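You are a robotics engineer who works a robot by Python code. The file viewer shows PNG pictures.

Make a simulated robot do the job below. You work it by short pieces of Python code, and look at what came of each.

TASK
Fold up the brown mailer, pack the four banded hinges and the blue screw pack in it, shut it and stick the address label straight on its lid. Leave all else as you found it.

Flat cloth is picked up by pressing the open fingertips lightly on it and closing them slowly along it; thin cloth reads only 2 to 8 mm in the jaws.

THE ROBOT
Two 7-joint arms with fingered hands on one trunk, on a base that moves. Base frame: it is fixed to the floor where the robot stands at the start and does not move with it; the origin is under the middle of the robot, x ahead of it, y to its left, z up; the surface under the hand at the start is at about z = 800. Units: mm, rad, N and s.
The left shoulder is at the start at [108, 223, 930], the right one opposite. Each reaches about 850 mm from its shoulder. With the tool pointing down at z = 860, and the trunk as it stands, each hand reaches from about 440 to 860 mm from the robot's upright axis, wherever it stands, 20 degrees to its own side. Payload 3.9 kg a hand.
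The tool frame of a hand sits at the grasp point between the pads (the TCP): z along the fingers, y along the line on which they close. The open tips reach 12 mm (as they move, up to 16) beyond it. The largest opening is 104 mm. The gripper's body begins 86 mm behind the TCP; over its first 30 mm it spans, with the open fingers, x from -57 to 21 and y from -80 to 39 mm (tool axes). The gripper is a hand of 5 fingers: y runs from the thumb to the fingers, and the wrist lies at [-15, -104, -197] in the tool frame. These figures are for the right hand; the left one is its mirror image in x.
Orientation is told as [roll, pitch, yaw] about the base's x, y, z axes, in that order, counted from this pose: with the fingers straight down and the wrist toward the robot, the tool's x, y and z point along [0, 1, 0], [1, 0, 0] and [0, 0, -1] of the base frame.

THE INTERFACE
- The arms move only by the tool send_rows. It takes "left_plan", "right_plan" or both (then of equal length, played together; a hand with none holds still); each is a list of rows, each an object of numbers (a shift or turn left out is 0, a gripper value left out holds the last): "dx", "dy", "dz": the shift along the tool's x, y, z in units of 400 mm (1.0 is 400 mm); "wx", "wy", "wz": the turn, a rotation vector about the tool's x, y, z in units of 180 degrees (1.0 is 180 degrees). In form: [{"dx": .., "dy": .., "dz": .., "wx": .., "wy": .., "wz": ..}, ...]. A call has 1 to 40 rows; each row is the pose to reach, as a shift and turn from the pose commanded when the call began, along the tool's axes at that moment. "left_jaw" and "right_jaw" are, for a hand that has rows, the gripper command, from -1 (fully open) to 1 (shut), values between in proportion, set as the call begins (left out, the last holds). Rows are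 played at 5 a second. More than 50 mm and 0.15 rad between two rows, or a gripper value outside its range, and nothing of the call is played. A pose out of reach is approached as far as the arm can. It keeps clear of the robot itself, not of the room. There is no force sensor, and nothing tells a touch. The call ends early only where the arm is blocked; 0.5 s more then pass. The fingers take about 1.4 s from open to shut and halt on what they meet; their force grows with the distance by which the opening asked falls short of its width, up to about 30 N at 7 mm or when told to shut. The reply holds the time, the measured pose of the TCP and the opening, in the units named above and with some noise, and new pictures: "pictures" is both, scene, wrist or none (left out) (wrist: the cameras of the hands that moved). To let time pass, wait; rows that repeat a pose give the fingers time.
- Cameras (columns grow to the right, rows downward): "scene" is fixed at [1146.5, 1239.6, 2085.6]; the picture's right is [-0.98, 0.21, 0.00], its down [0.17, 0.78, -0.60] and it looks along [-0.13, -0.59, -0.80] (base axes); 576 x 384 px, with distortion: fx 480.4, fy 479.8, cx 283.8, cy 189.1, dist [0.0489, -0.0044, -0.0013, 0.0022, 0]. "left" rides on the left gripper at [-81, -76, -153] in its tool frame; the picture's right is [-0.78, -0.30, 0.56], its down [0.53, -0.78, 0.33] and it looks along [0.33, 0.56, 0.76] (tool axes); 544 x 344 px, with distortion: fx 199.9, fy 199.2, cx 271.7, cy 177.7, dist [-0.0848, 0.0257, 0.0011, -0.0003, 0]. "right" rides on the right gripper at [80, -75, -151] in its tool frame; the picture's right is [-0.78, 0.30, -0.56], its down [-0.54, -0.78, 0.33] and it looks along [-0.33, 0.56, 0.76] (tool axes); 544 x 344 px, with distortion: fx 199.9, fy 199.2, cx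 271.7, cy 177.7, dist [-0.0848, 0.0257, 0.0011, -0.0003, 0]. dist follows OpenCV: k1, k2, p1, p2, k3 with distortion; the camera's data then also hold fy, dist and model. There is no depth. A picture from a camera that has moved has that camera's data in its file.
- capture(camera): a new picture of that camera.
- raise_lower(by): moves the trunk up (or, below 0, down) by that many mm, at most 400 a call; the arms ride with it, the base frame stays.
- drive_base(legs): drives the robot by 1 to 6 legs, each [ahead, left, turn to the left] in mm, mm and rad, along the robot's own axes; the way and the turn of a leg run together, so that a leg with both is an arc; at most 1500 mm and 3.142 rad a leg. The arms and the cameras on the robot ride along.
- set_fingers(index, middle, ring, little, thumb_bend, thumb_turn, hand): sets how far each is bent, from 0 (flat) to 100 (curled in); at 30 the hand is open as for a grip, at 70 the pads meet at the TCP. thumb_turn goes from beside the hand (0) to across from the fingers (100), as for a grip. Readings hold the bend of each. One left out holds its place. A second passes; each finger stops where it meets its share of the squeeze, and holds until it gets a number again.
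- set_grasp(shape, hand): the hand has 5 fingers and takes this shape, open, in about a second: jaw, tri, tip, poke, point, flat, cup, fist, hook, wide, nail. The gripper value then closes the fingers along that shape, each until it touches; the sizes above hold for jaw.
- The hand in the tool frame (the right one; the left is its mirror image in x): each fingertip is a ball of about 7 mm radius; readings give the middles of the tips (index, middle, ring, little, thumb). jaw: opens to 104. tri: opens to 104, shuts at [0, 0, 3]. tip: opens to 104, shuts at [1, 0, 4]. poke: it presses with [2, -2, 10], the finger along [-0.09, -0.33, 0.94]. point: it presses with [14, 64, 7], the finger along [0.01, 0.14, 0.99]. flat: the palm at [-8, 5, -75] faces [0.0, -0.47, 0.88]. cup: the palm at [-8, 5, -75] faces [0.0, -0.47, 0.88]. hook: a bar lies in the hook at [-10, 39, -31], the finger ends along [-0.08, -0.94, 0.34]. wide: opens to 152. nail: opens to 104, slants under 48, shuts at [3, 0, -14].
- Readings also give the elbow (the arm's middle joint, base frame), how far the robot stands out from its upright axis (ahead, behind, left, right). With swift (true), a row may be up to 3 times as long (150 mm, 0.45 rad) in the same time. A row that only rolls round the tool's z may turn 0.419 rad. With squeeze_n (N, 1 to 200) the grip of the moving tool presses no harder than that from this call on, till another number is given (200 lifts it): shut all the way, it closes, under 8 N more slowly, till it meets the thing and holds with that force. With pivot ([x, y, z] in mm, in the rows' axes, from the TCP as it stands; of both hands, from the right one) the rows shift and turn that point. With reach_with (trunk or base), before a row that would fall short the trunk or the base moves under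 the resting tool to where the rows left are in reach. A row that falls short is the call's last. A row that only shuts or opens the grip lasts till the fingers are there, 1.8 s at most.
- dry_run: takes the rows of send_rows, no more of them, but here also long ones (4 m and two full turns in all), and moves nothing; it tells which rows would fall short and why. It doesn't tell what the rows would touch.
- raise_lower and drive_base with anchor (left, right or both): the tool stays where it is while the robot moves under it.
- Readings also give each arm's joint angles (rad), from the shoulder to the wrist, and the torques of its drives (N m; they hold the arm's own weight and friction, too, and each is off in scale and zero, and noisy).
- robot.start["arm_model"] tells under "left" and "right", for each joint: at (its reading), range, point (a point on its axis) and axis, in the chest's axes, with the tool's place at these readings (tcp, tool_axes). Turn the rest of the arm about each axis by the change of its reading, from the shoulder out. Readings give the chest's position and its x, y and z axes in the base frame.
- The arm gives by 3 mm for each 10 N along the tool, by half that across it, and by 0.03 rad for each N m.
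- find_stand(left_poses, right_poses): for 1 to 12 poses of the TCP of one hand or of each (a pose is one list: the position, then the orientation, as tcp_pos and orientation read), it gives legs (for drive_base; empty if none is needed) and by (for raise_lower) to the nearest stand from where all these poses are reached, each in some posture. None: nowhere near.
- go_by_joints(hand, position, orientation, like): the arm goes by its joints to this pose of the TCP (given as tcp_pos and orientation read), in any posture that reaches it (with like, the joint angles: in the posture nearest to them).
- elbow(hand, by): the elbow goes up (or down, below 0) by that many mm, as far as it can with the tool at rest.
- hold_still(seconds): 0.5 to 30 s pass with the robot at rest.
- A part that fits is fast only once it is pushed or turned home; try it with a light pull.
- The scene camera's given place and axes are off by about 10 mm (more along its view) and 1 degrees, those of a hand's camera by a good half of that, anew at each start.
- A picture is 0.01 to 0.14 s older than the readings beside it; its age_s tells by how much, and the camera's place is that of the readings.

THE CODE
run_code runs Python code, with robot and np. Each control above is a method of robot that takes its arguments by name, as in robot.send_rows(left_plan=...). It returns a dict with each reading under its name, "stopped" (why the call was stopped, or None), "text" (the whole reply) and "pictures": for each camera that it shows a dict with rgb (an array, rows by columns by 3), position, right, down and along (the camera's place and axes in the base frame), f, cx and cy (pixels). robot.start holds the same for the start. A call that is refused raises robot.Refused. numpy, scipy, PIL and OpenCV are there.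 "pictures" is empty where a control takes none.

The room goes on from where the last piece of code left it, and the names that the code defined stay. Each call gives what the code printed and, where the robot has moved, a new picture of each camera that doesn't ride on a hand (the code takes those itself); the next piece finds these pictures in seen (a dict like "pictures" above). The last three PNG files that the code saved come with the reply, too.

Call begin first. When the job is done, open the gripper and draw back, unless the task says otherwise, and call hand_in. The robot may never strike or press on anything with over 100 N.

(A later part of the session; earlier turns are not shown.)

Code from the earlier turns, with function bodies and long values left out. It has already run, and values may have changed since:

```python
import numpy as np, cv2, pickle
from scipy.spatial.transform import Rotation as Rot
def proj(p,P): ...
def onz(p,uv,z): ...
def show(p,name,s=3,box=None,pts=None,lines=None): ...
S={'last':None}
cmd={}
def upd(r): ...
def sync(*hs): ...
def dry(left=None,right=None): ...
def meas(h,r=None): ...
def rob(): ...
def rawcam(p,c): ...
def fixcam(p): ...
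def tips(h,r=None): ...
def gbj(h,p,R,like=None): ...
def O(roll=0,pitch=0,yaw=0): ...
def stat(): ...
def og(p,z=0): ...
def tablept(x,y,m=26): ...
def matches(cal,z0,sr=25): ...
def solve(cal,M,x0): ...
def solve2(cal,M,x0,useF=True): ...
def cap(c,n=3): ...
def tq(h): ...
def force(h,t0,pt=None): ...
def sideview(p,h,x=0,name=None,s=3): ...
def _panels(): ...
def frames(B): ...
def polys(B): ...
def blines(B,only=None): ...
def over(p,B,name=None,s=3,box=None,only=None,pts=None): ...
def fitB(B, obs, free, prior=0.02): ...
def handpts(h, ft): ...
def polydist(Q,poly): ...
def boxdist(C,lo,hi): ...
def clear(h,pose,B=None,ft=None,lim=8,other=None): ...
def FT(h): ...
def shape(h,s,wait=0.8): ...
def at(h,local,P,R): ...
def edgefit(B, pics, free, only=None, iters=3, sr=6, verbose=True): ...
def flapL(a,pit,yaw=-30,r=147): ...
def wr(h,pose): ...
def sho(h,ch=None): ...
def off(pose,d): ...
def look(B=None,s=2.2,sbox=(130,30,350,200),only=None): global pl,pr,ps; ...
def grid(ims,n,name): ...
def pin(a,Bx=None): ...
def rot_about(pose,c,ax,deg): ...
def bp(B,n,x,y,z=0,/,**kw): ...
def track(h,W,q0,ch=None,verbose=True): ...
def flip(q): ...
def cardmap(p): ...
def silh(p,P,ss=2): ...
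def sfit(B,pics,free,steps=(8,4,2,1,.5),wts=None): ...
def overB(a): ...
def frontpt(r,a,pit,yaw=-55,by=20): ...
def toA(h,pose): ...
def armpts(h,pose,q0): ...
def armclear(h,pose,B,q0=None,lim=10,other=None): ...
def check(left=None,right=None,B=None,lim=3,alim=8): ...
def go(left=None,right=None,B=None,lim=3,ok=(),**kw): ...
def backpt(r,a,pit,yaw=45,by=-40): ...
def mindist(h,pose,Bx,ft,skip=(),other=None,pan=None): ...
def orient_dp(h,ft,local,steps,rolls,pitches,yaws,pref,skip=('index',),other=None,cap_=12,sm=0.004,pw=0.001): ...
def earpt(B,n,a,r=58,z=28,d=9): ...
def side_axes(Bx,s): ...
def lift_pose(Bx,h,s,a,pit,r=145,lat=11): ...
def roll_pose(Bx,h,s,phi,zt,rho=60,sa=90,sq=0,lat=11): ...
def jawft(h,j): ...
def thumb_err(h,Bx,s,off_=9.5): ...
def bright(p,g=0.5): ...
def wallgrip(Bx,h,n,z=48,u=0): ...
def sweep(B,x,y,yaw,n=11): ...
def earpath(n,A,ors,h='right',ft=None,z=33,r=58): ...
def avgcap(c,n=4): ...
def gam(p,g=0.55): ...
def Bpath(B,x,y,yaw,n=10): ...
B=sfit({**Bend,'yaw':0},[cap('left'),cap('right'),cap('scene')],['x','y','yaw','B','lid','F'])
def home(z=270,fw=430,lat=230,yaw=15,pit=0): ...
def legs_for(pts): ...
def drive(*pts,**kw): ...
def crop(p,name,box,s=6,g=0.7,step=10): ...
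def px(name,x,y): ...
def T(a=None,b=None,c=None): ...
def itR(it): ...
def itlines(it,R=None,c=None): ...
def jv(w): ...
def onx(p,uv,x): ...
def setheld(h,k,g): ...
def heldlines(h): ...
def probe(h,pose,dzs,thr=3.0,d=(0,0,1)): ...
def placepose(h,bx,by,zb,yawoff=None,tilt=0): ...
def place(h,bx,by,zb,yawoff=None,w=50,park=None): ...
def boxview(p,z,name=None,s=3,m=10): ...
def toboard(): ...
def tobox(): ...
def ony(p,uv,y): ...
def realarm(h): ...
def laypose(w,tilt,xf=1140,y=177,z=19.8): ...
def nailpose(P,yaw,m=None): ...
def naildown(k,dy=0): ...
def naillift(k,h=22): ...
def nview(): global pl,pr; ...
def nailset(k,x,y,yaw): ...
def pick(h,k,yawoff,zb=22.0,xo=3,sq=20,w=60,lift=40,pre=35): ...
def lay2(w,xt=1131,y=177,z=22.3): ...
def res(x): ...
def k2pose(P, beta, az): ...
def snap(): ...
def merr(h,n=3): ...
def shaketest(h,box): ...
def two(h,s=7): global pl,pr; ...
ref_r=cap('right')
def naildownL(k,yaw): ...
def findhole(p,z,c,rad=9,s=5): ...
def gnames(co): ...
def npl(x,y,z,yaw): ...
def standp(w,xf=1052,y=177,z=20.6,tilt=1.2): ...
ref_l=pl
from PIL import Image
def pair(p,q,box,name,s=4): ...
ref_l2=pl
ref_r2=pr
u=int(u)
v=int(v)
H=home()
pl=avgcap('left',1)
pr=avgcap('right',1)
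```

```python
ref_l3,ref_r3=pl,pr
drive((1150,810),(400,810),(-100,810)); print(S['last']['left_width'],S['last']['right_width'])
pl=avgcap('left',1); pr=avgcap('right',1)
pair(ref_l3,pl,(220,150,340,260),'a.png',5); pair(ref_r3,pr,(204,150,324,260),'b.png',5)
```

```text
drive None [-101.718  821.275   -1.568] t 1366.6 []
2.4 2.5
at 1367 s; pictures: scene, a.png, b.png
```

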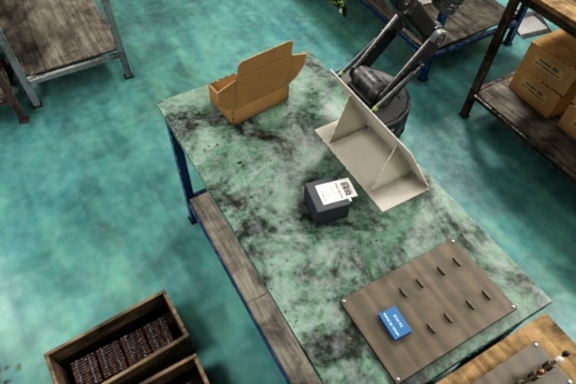

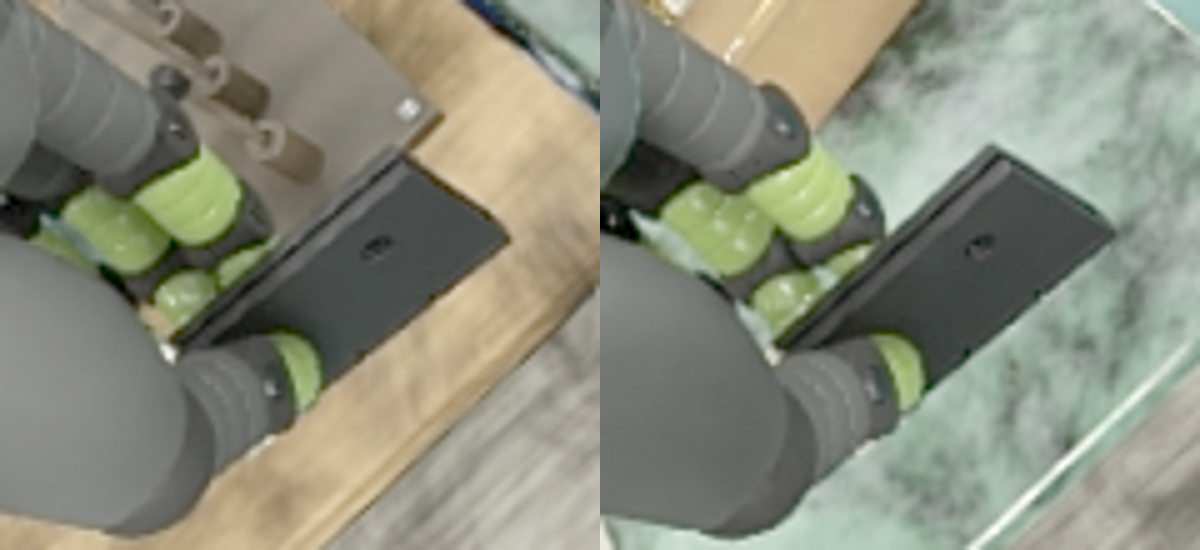

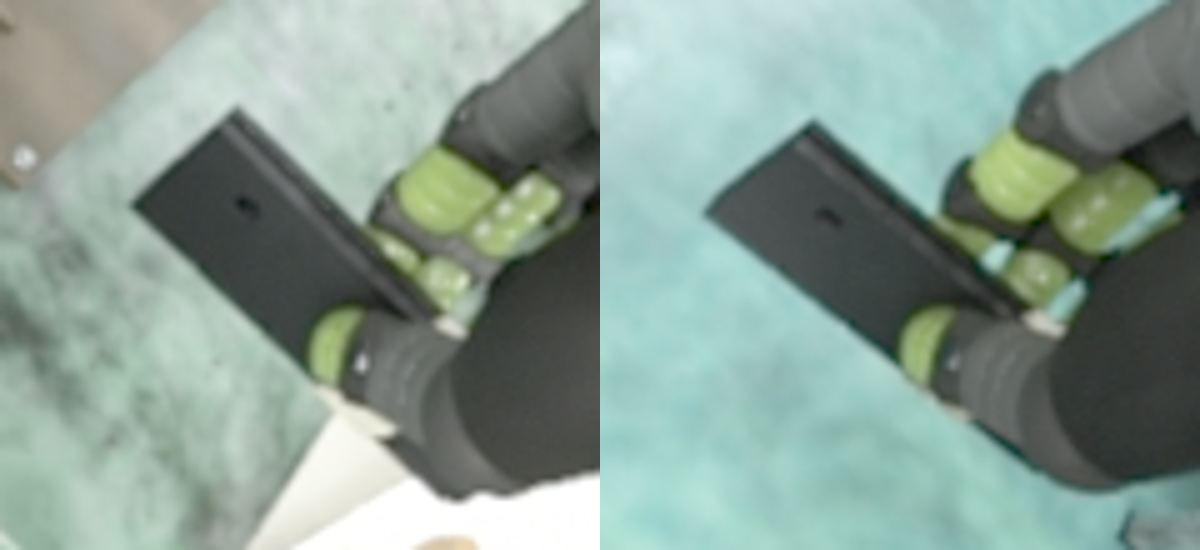

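```python
drive((-440,810),(-440,470),(0,),(-440,-50)); drive((-340,-55),(6,)); print(S['last']['left_width'],S['last']['right_width'])
pl=avgcap('left',2); pr=avgcap('right',2)
over(gam(pl,.6),B,'a.png',2); over(gam(pr,.6),B,'b.png',2); stat(); print(B)
```

```text
drive None [-444.052  -52.589   -0.009] t 1377.6 []
drive None [-339.937  -56.428    0.105] t 1379.9 []
2.3 2.5
left [ 61.5 220.3 269.8] [ 0.1  0.1 -8.9] jaw 2.3 [69.0, 70.0, 71.0, 71.0, 68.0, 100.0] q [1.529, 1.141, -1.124, 2.18, 1.309, -1.428, 0.761] elbow [-220.  474.  372.]
right [ 111.5 -236.7  269.5] [-0.1 -0.1 21.6] jaw 2.5 [70.0, 70.0, 71.0, 71.0, 68.0, 100.0] q [1.36, 1.084, -0.922, 2.176, 1.265, -1.515, 0.731] elbow [-103. -539.  343.]
robot [-339.937  -56.428    0.105] chest [-357.  -57.  374.] tilt 0.041 [-289.0, 103.0] t 1379.9
{'x': 170.5, 'y': -16.75, 'yaw': 6.0, 'sR': 90, 'B': 89.0, 'lid': -10.5, 'dR': 0, 'tuck': 0, 'F': 87.5, 'eFR': 90, 'eFL': 93, 'eBR': 90, 'iR': 90, 'tR': 90, 'eBL': 97, 'sL': 90, 'iL': 90, 'tL': 90, 'dL': 0}
at 1380 s; pictures: scene, a.png, b.png
```

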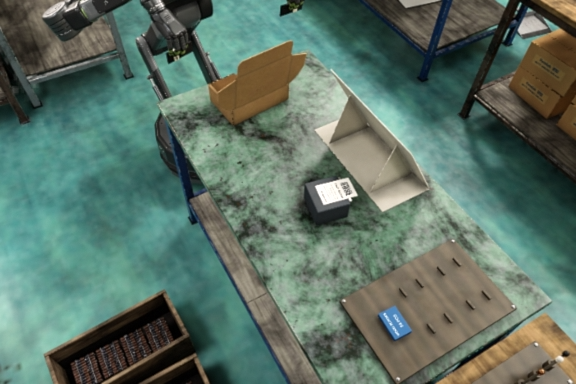

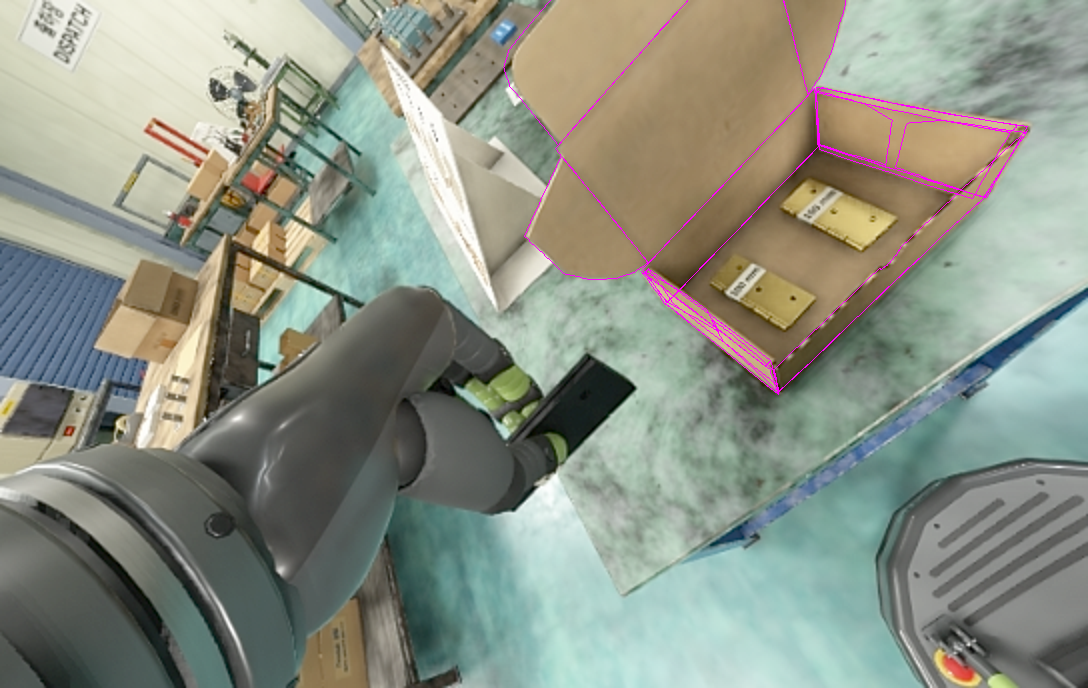

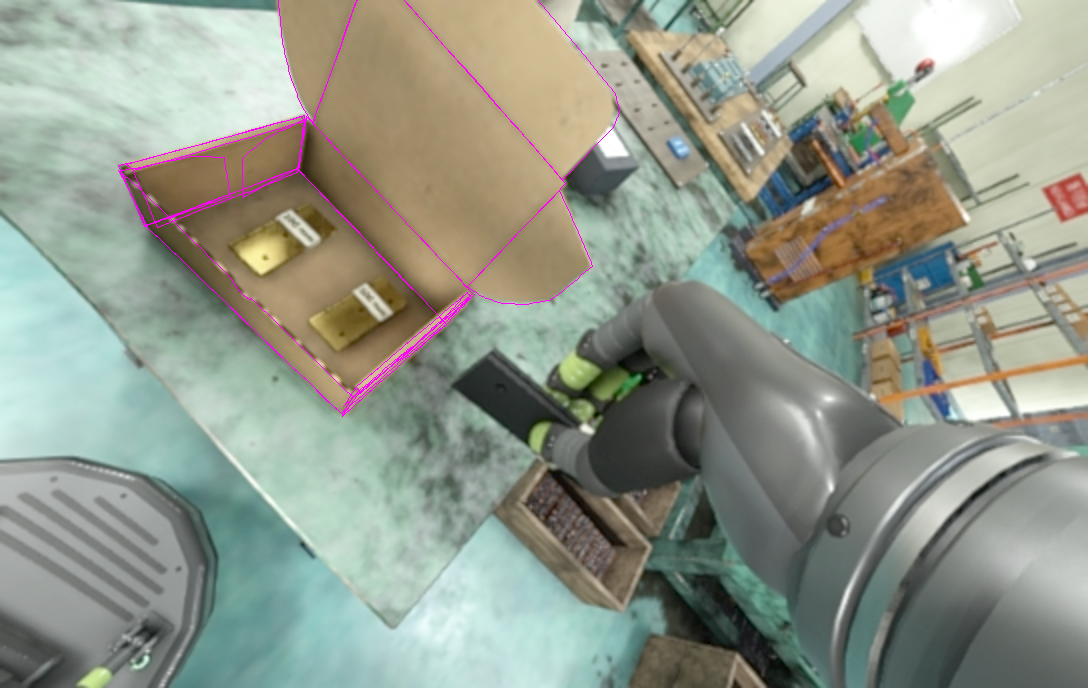

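```python
RB=Rot.from_euler('z',B['yaw'],degrees=True).as_matrix()
def bxp(x,y,z): P_=bp(B,'base',x,y); P_[2]=z; return P_
def tob(P_): return RB.T@(np.array(P_)-[B['x'],B['y'],0])
print(tob(bxp(7,54,10)))
g=(bxp(-5,0,150),RB@O(0,0,80))
pre=(bxp(-40,-80,200),RB@O(0,0,55))
print(dry(right=[pre,g])); go(right=[pre,g],B=B,step=20,rs=0.08,hold=1)
pl=avgcap('left',2); pr=avgcap('right',2)
u,v=proj(pl,meas('right')[0]); u=int(u);v=int(v); crop(pl,'a.png',(u-45,v-40,u+45,v+40),10,g=.5); crop(pr,'b.png',(204,150,324,260),8,g=.5)
```

```text
[ 7. 54. 10.]
every row is in reach
right fingertips at the last pose, as now bent (base frame): [[955.0, -162.0, 947.0], [952.0, -146.0, 947.0], [950.0, -130.0, 951.0], [946.0, -115.0, 964.0], [970.0, -154.0, 949.0]]
right at [166.1 -17.3 150.6] err [ 0.6 -0.1  0.6] rot 0.002 w 2.5 t 1383.5
at 1383 s; pictures: scene, a.png, b.png
```

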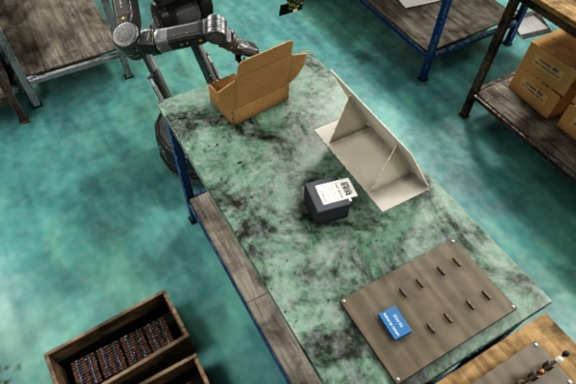

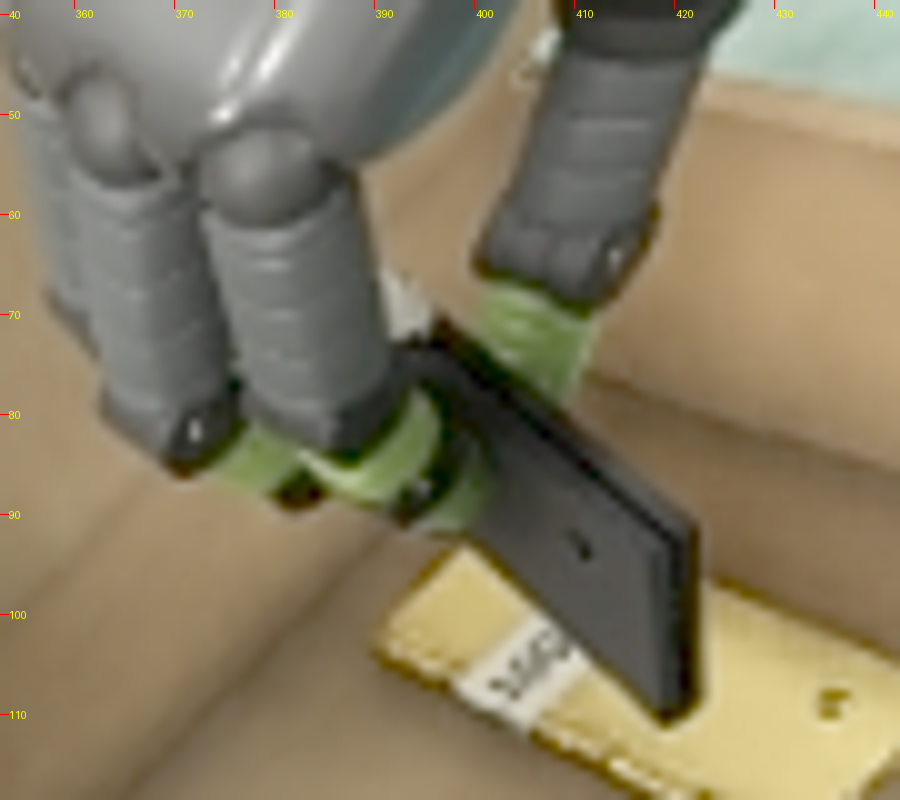

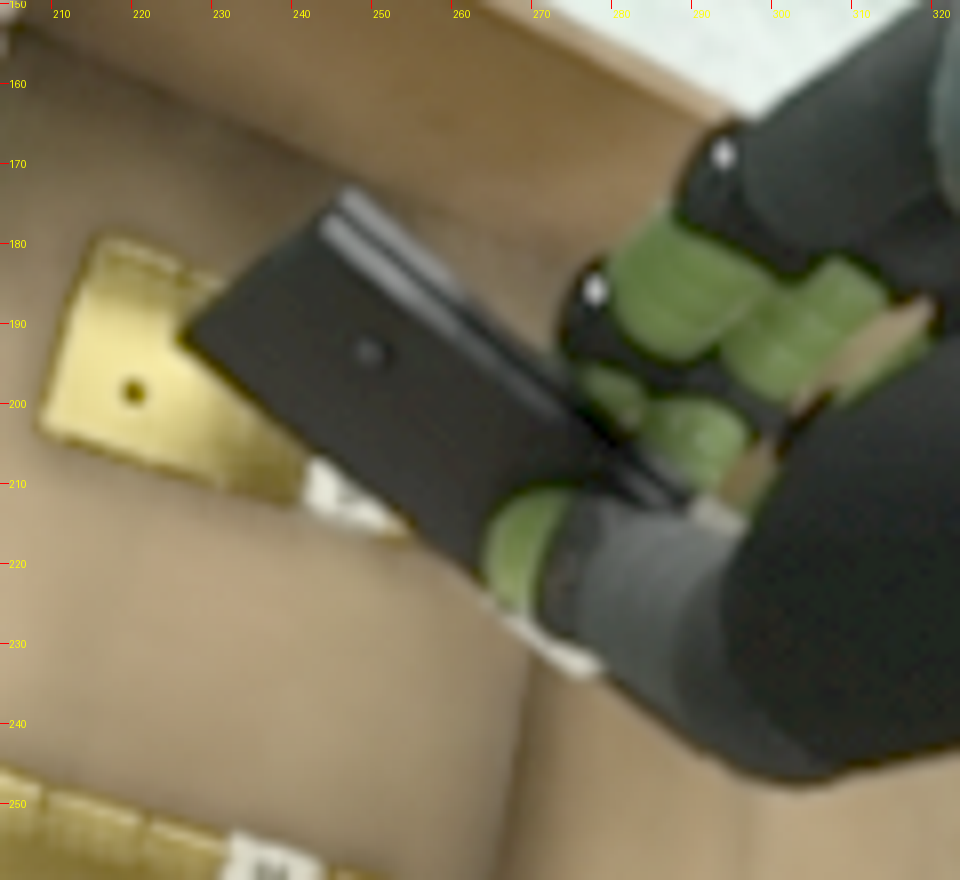

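```python
pt,Rt=meas('right')
for a_,b_ in (((677,532),(333,203)),((698,700),(180,335)),((435,328),(699,503))):
    X_,s_=T(a_,b_); print(s_, (Rt.T@(X_-pt)).round(1), tob(X_).round(1))
print(((tips('right')-pt)@Rt).round(1))
```

```text
[118.3  -7.3 163.2] [0.1 0.1] [ 48.4   6.6 -12.7] [-51.   14.8 163.2]
[117.9 -11.4 121.5] [0.5 0.5] [48.5  2.5 29.1] [-51.7  10.8 121.5]
[173.5 -19.2 162.8] [1.8 1.8] [ -7.5  -1.3 -12.2] [  2.7  -2.7 162.8]
[[  6.6   7.7   4.8]
 [-11.1   7.    3.8]
 [-27.5   5.   -0.1]
 [-41.9   5.9 -13.7]
 [  1.4  -9.    1.4]]
at 1383 s; pictures: none, as the robot has not moved
```

```python
def edgepose(h,loc,by,z,yaw,tilt,bx=7):
    sg=1 if h=='right' else -1
    R_=RB@Rot.from_euler('x',sg*tilt,degrees=True).as_matrix()@O(0,0,yaw)
    return at(h,loc,bxp(bx,by,z),R_)
locR=np.array([-1,-0.4,25.2])  # knuckle axis
gE=edgepose('right',locR,71,11.5+4.2,98,20)
path=[off(gE,[0,-10,115]),off(gE,[0,0,60]),off(gE,[0,0,12])]
print(dry(right=path)); print(check(right=path,B=B))
go(right=path,B=B,step=12,rs=0.06,hold=1,ok=('eB','eF')); realarm('right')
pl=avgcap('left',2); pr=avgcap('right',2)
u,v=proj(pl,meas('right')[0]); u=int(u);v=int(v); crop(pl,'a.png',(u-55,v-50,u+55,v+50),8,g=.5); crop(pr,'b.png',(184,130,344,280),6,g=.5)
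```

```text
every row is in reach
right fingertips at the last pose, as now bent (base frame): [[894.0, -179.0, 851.0], [887.0, -164.0, 851.0], [881.0, -148.0, 855.0], [877.0, -134.0, 868.0], [906.0, -166.0, 847.0]]
{}
right at [171.2  46.5  50.8] err [ 1.3  0.4 -0.7] rot 0.003 w 2.5 t 1388.3
right elbow [ -19. -306.  200.] nearest table 151
at 1388 s; pictures: scene, a.png, b.png
```

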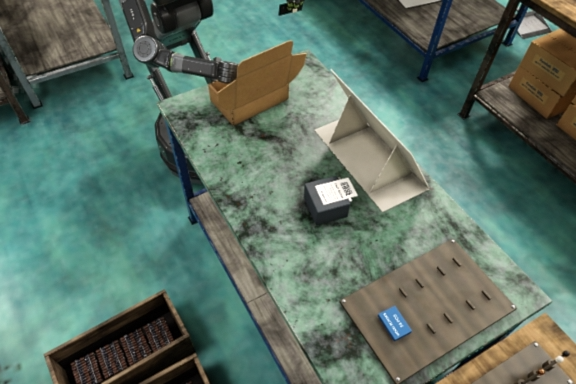

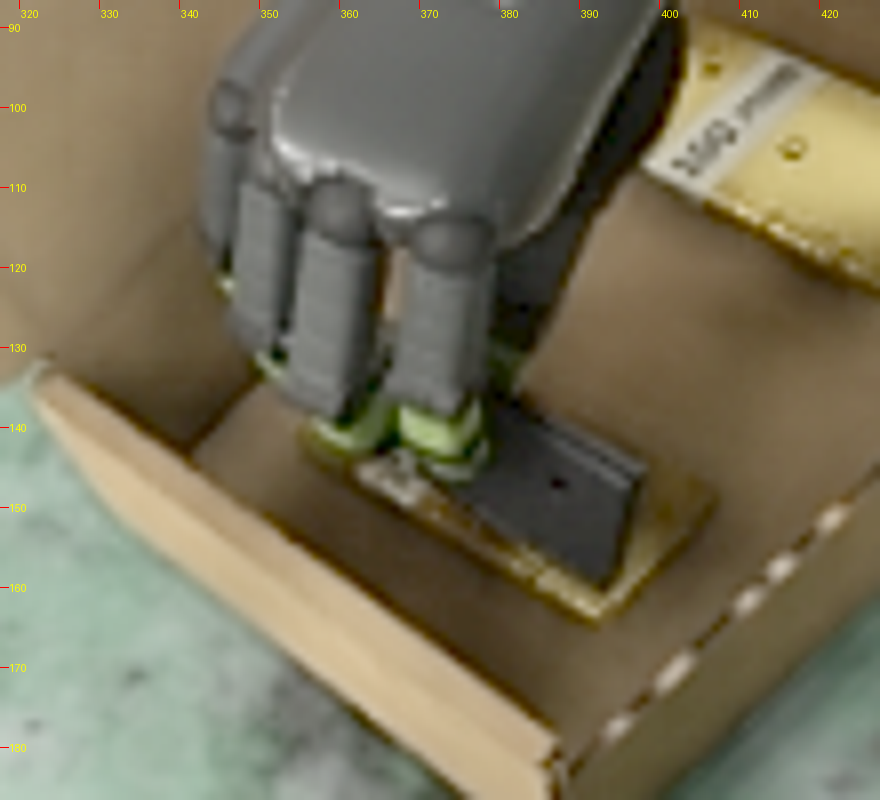

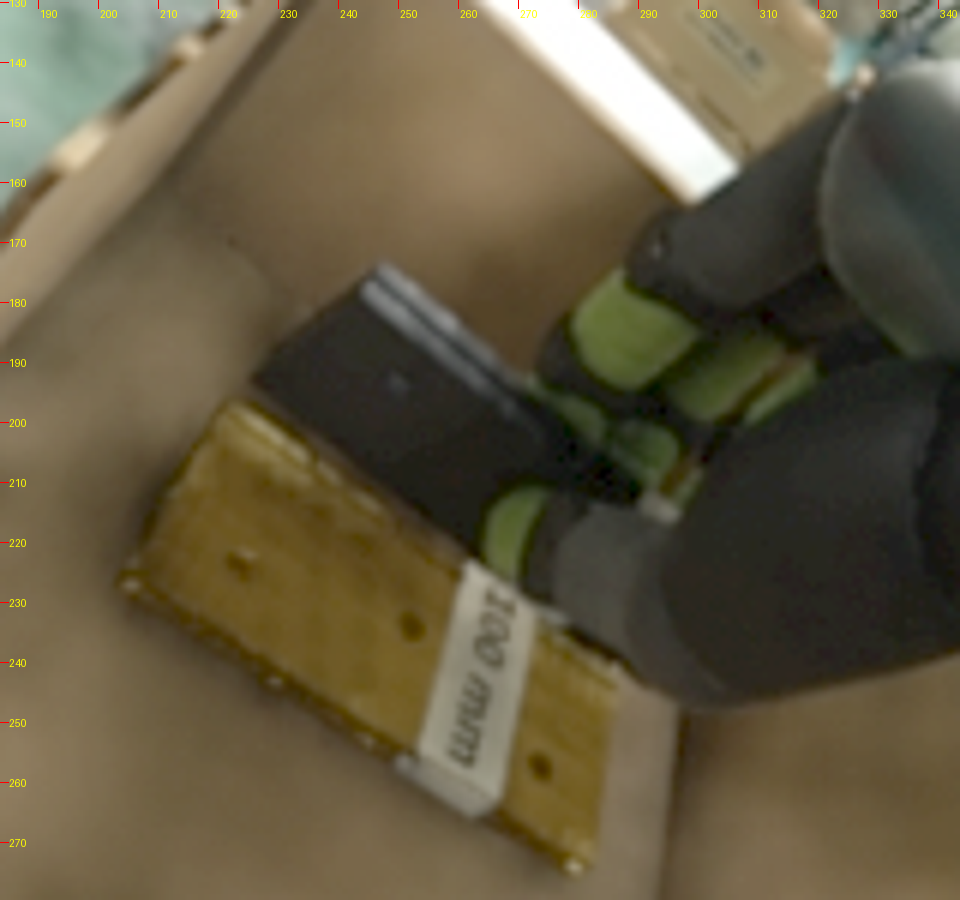

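```python
for q_ in ((228,398),(120,572),(588,865),(622,665)): print(tob(onz(pr,px('b.png',*q_),11)[0]).round(1))
X_,s_=T((612,583),(250,378)); print(s_,tob(X_).round(1))
gE=edgepose('right',locR,69,11.5+4.2,98,20)
probe('right',gE,[6,4,2,0.5,-1,-2.5],thr=2.0)
```

```text
[-43.2  69.8  11. ]
[-43.   26.7  11. ]
[55.7 31.9 11. ]
[56.  77.5 11. ]
[120.9  46.3  20.5] [0.7 0.7] [-42.8  67.8  20.5]
4 [171.4  44.7  43.6] [ 0.3  0.4 -0.4] [[163.0, 51.8, 41.4], [180.3, 55.0, 42.9], [172.1, 36.6, 39.2]]
2 [172.1  43.6  42.9] [-0.1  0.8  1.1] [[163.7, 50.7, 40.7], [181.1, 53.9, 42.2], [172.8, 35.6, 38.5]]
0.5 [172.3  43.6  42.6] [-0.5  1.9  3.3] [[163.9, 50.7, 40.4], [181.3, 53.9, 41.9], [173.0, 35.5, 38.2]]
at 1391 s; pictures: scene
```

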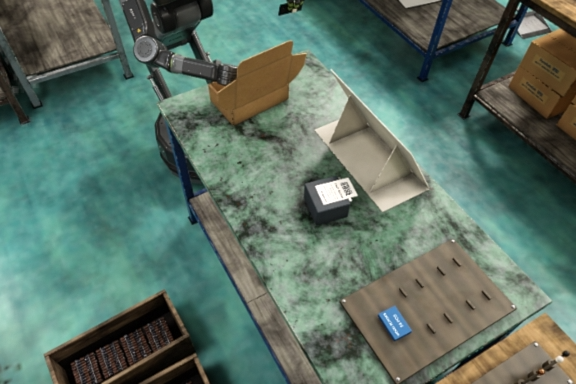

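```python
def layseq(h,gE,by,zs,steps=((16,24,18),(26,30,10),(36,40,8.5),(46,50,5),(54,57,4)),bx=8):
    sg=1 if h=='right' else -1
    for w_,dy_,dz_ in steps:
        g_=at(h,jawft(h,jv(w_))[4],bxp(bx,by-sg*dy_,zs+dz_),gE[1])
        go(**{h:g_,h+'_jaw':jv(w_)},step=4,hold=1,quiet=True); print(w_,[tob(q_).round(1).tolist() for q_ in tips(h)[[0,4]]])
go(right=off(gE,[0,0,2.5]),step=2,quiet=True)
layseq('right',gE,68.5,13,steps=((16,24,18),(26,30,10)))
pl=avgcap('left',1); pr=avgcap('right',1)
u,v=proj(pl,meas('right')[0]); u=int(u);v=int(v); crop(pl,'a.png',(u-55,v-50,u+55,v+50),8,g=.5); crop(pr,'b.png',(184,130,344,280),6,g=.5)
```

```text
16 [[-1.5, 72.2, 39.7], [9.8, 42.2, 29.8]]
26 [[-3.2, 76.4, 35.0], [10.6, 36.8, 22.1]]
at 1394 s; pictures: scene, a.png, b.png
```

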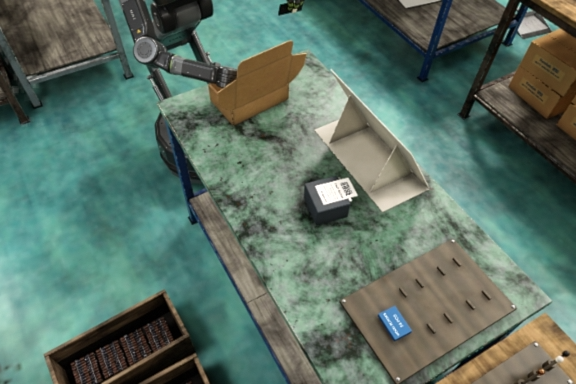

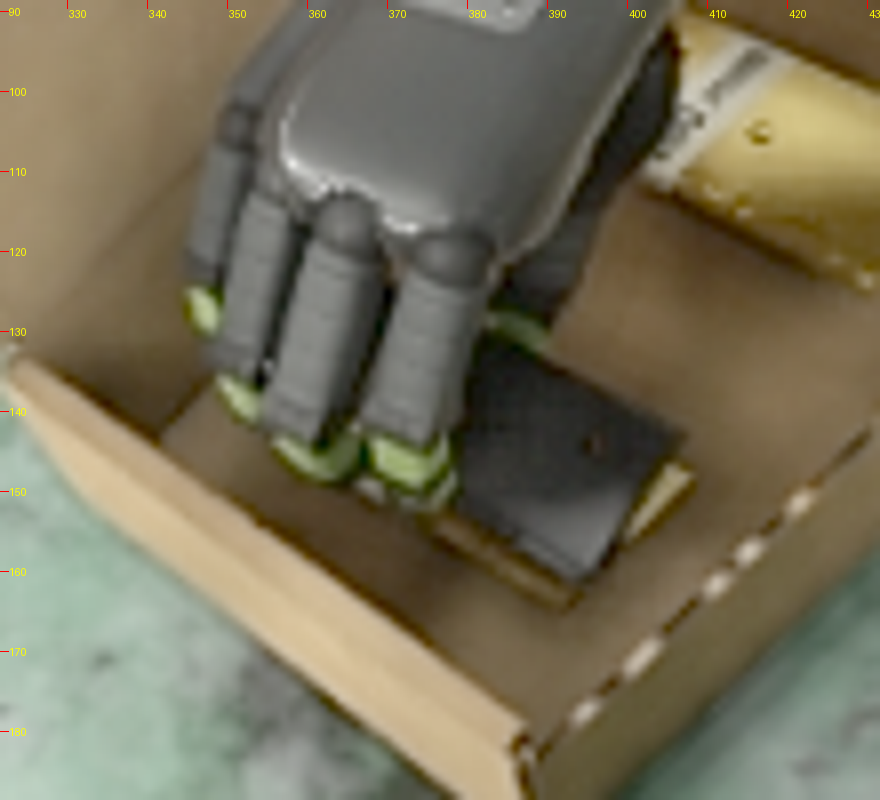

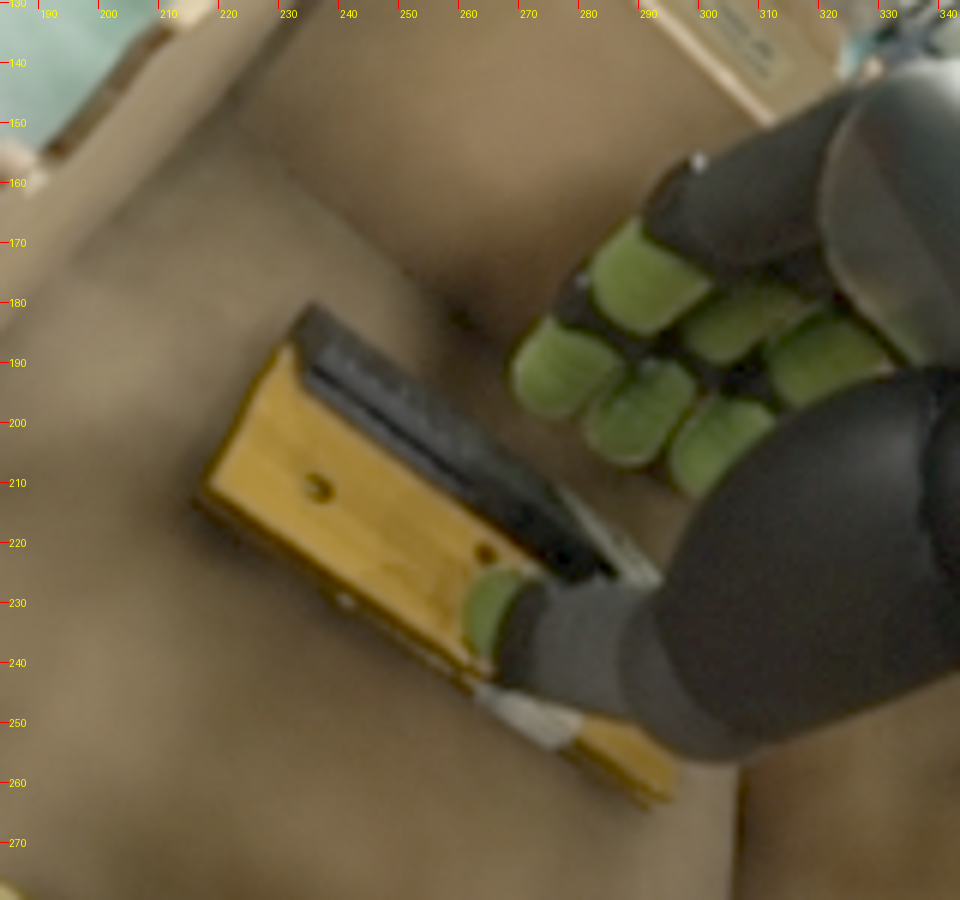

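```python
layseq('right',gE,68.5,13,steps=((36,40,8.5),(46,50,5),(54,58,3),(54,64,3)))
g_=cmd['right']
go(right=[off(g_,[0,-3,25]),off(g_,[0,-5,130])],step=12,B=B,ok=('eB','eF'))
pl=avgcap('left',2); pr=avgcap('right',2)
crop(pl,'a.png',(320,70,460,200),6,g=.5); crop(pr,'b.png',(144,110,344,280),5,g=.5)
```

```text
36 [[-3.8, 74.4, 38.3], [9.5, 25.6, 21.3]]
46 [[-5.3, 72.9, 38.1], [8.9, 17.6, 18.0]]
54 [[-7.3, 73.1, 39.5], [8.1, 9.1, 17.2]]
54 [[-6.0, 67.6, 39.2], [9.5, 3.7, 16.9]]
right at [170.5  13.8 160.8] err [ 0.6 -0.4  0.8] rot 0.003 w 52.8 t 1400.9
at 1401 s; pictures: scene, a.png, b.png
```

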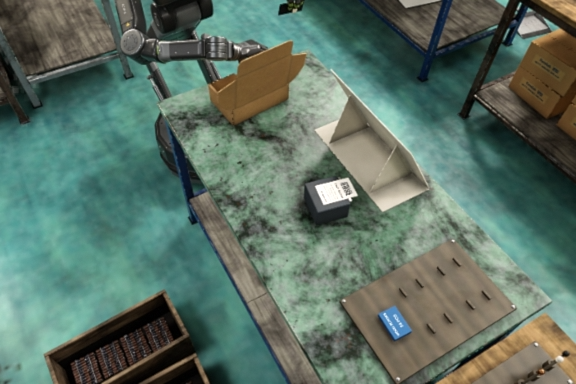

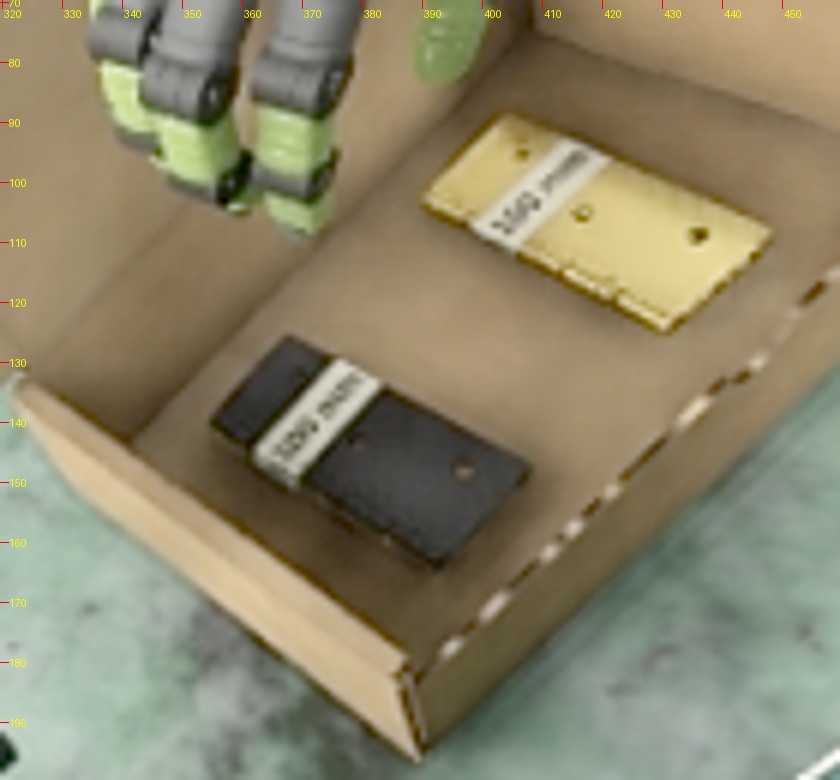

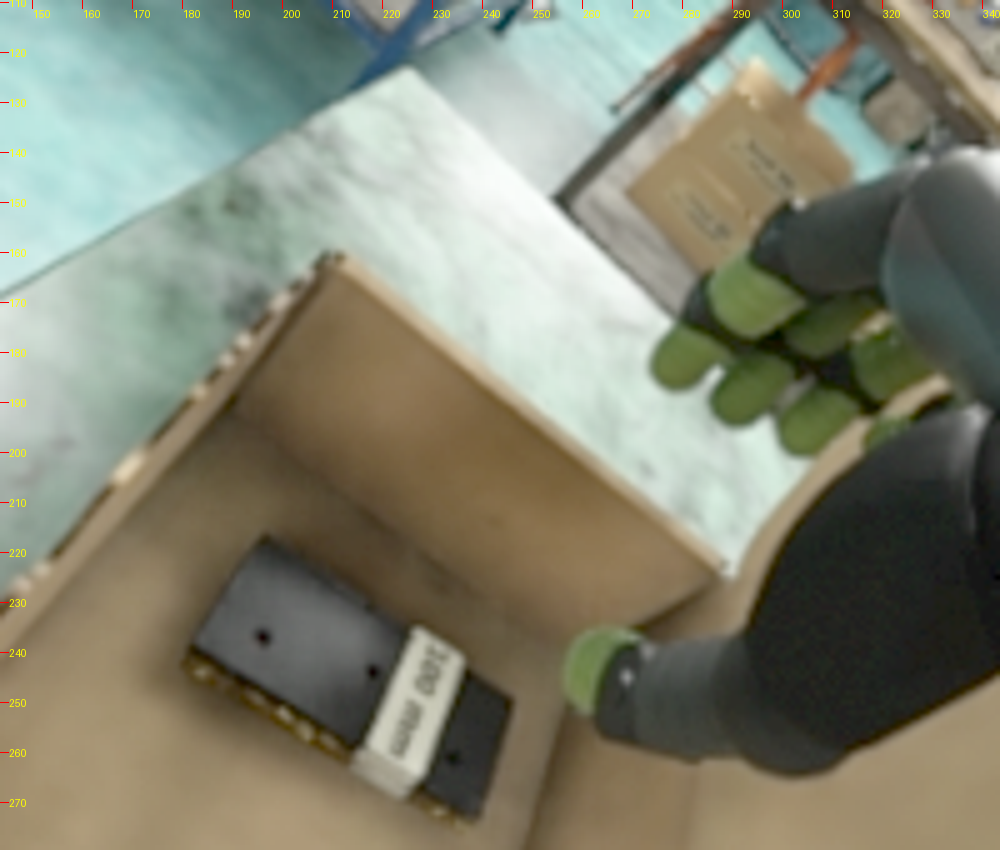

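```python
H=home()
go(right=[(bxp(-40,-80,200),RB@O(0,0,55)),H['right']],B=B,step=25,rs=0.1)
g=(bxp(-5,0,150),RB@O(0,0,-80)); pre=(bxp(-40,80,200),RB@O(0,0,-55))
print(dry(left=[pre,g])); go(left=[pre,g],B=B,step=20,rs=0.08,hold=1)
pl=avgcap('left',2); pr=avgcap('right',2)
u,v=proj(pr,meas('left')[0]); u=int(u);v=int(v); crop(pr,'b.png',(u-45,v-40,u+45,v+40),10,g=.5); crop(pl,'a.png',(220,150,340,260),8,g=.5)
```

```text
right at [ 111.9 -240.8  271.4] err [ 0.  -0.8  1.4] rot 0.004 w 52.8 t 1404.7
every row is in reach
left fingertips at the last pose, as now bent (base frame): [[971.0, -155.0, 947.0], [961.0, -143.0, 947.0], [950.0, -129.0, 951.0], [942.0, -118.0, 964.0], [954.0, -160.0, 949.0]]
left at [164.7 -16.7 150.7] err [-0.8  0.6  0.7] rot 0.005 w 2.3 t 1409.1
at 1409 s; pictures: scene, b.png, a.png
```

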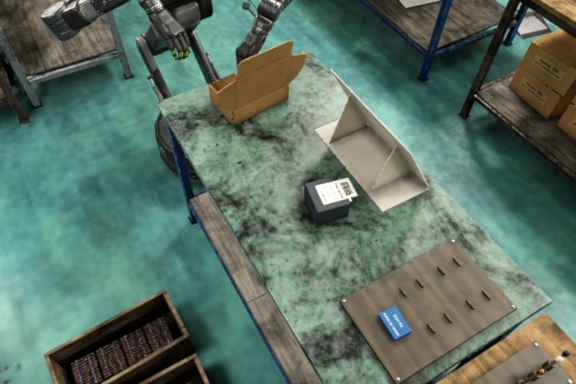

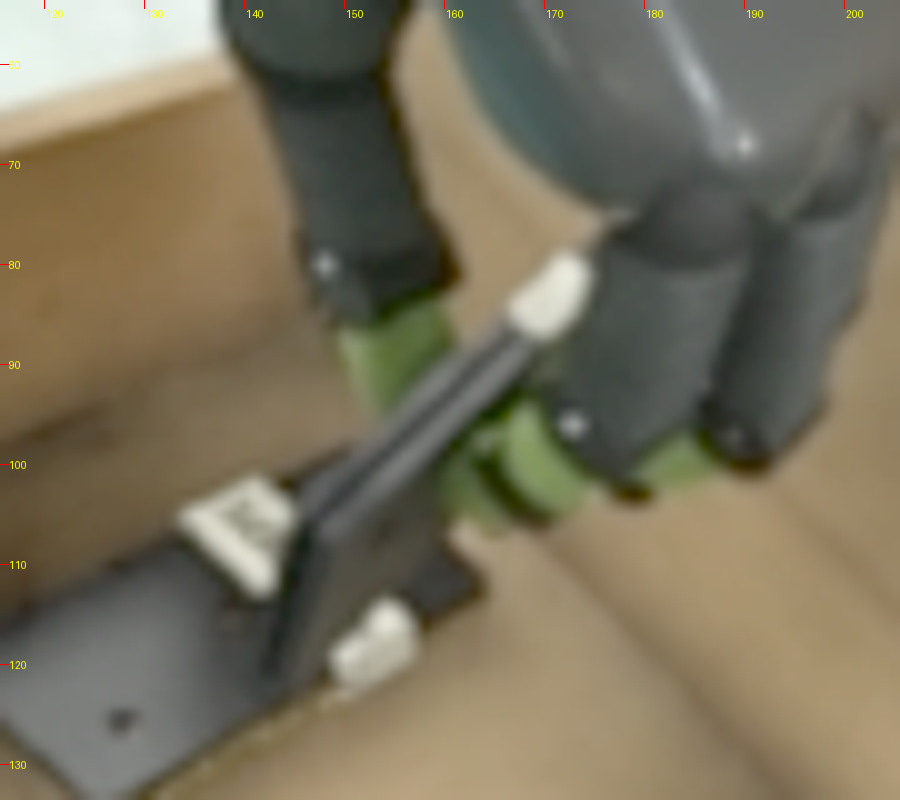

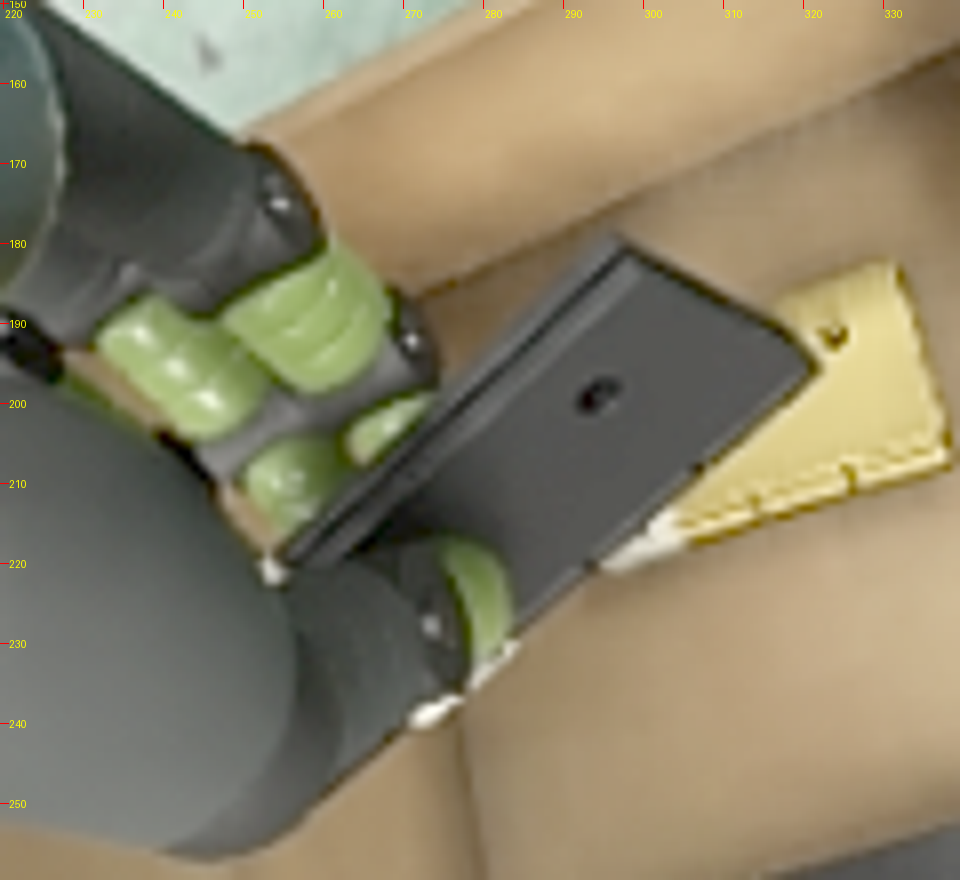

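```python
pt,Rt=meas('left')
for a_,b_ in (((630,245),(308,520)),((820,372),(258,680)),((286,566),(517,325))):
    X_,s_=T(a_,b_); print(s_, (Rt.T@(X_-pt)).round(1), tob(X_).round(1))
for q_ in ((897,260),(950,460),(690,540)): print(tob(onz(pl,px('a.png',*q_),10)[0]).round(1))
```

```text
[124.  -35.9 166.7] [1.3 1.3] [-44.4   7.3 -16.1] [-48.2 -14.2 166.7]
[120.5 -32.5 123.7] [2.1 2.1] [-46.9   2.9  26.9] [-51.4 -10.4 123.7]
[176.  -12.8 160.3] [0.7 0.7] [11.9 -0.6 -9.6] [  5.9   3.4 160.3]
[-44.4 -71.9  10. ]
[-41.4 -29.3  10. ]
[ 13.8 -31.7  10. ]
at 1409 s; pictures: none, as the robot has not moved
```

```python
locL=np.array([3,0.4,27.0])
RL_=RB@Rot.from_euler('x',-20,degrees=True).as_matrix()@Rot.from_euler('y',-5,degrees=True).as_matrix()@O(0,0,-99)
gE=at('left',locL,bxp(7,-68,15.7),RL_)
path=[off(gE,[0,10,115]),off(gE,[0,0,60]),off(gE,[0,0,12])]
print(dry(left=path)); print(check(left=path,B=B))
go(left=path,B=B,step=12,rs=0.06,hold=1,ok=('eB','eF')); realarm('left')
probe('left',gE,[8,6,4,2,0.5,-1,-2.5],thr=2.0)
pl=avgcap('left',1); pr=avgcap('right',1)
u,v=proj(pr,meas('left')[0]); u=int(u);v=int(v); crop(pr,'b.png',(u-55,v-50,u+55,v+50),8,g=.5); crop(pl,'a.png',(200,130,360,280),6,g=.5)
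```

```text
every row is in reach
left fingertips at the last pose, as now bent (base frame): [[1022.0, -128.0, 852.0], [1017.0, -113.0, 854.0], [1009.0, -99.0, 859.0], [1001.0, -88.0, 873.0], [1004.0, -127.0, 849.0]]
{}
left at [178.7 -74.6  53.6] err [ 0.3 -0.3  1.2] rot 0.002 w 2.3 t 1413.2
left elbow [-76. 262. 208.] nearest table 158
6 [178.6 -74.4  47.4] [0.3 0.4 0.2] [[174.0, -82.9, 45.6], [190.0, -82.3, 47.2], [180.0, -65.8, 43.0]]
4 [177.3 -74.1  45.1] [0.1 0.3 0.2] [[171.5, -82.8, 43.6], [188.7, -82.0, 44.9], [178.8, -65.5, 40.7]]
2 [177.9 -73.7  43.2] [0.1 0.2 1. ] [[168.8, -84.1, 41.9], [189.9, -81.6, 43.9], [179.3, -65.2, 38.8]]
0.5 [179.  -74.4  42.6] [0.4 0.  2.9] [[173.8, -84.0, 40.7], [191.0, -82.3, 43.3], [179.5, -65.2, 38.4]]
at 1417 s; pictures: scene, b.png, a.png
```

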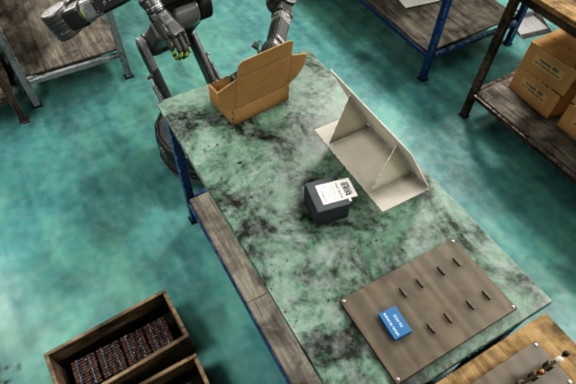

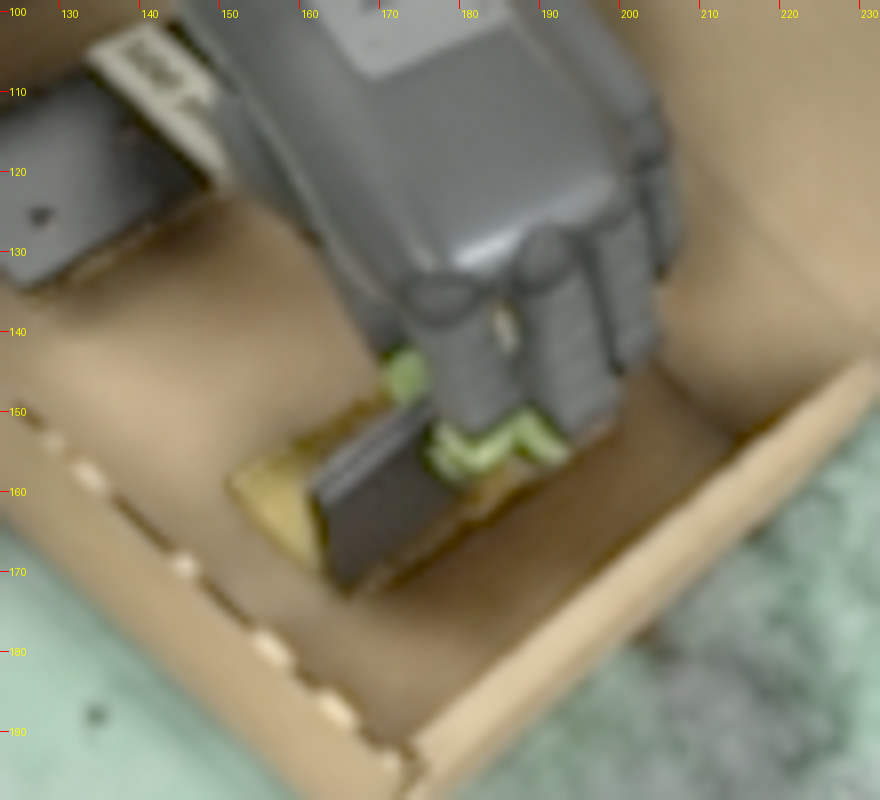

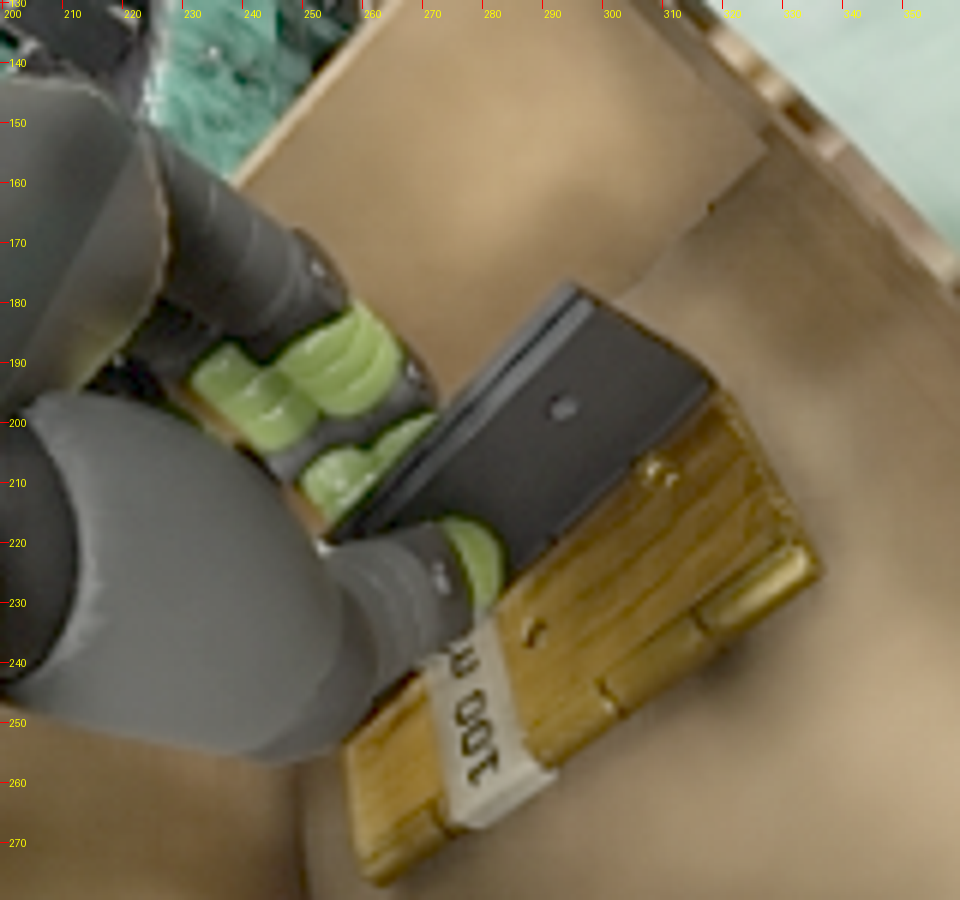

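```python
print(tob(tips('left')[4]).round(1))
go(left=off(gE,[0,0,2]),step=2,quiet=True)
layseq('left',gE,-67,13,steps=((16,24,18),(26,30,10.5),(36,40,9),(46,50,6),(54,58,3),(54,64,3)),bx=5)
g_=cmd['left']
go(left=[off(g_,[0,3,25]),off(g_,[0,5,130])],step=12,B=B,ok=('eB','eF'))
H=home(); go(left=[(bxp(-40,80,200),RB@O(0,0,-55)),H['left']],B=B,step=25,rs=0.1,hold=1)
pl=avgcap('left',2); pr=avgcap('right',2)
crop(pl,'a.png',(320,40,520,200),5,g=.5); crop(pr,'b.png',(50,50,250,210),5,g=.5)
```

```text
[  3.9 -49.1  38.4]
16 [[-6.5, -71.0, 40.1], [4.7, -40.8, 30.7]]
26 [[-6.7, -75.1, 35.2], [5.6, -33.7, 24.4]]
36 [[-9.6, -74.2, 39.0], [4.0, -25.2, 23.2]]
46 [[-10.7, -73.4, 37.4], [4.0, -17.3, 19.9]]
54 [[-13.5, -72.9, 36.7], [3.7, -9.0, 15.6]]
54 [[-13.3, -68.7, 36.4], [4.0, -4.9, 15.3]]
left at [173.1 -46.9 159.4] err [-0.4 -1.  -0.2] rot 0.002 w 51.8 t 1426.3
left at [ 64.4 217.8 271.5] err [0.8 0.4 1.5] rot 0.006 w 52.1 t 1431.0
at 1431 s; pictures: scene, a.png, b.png
```

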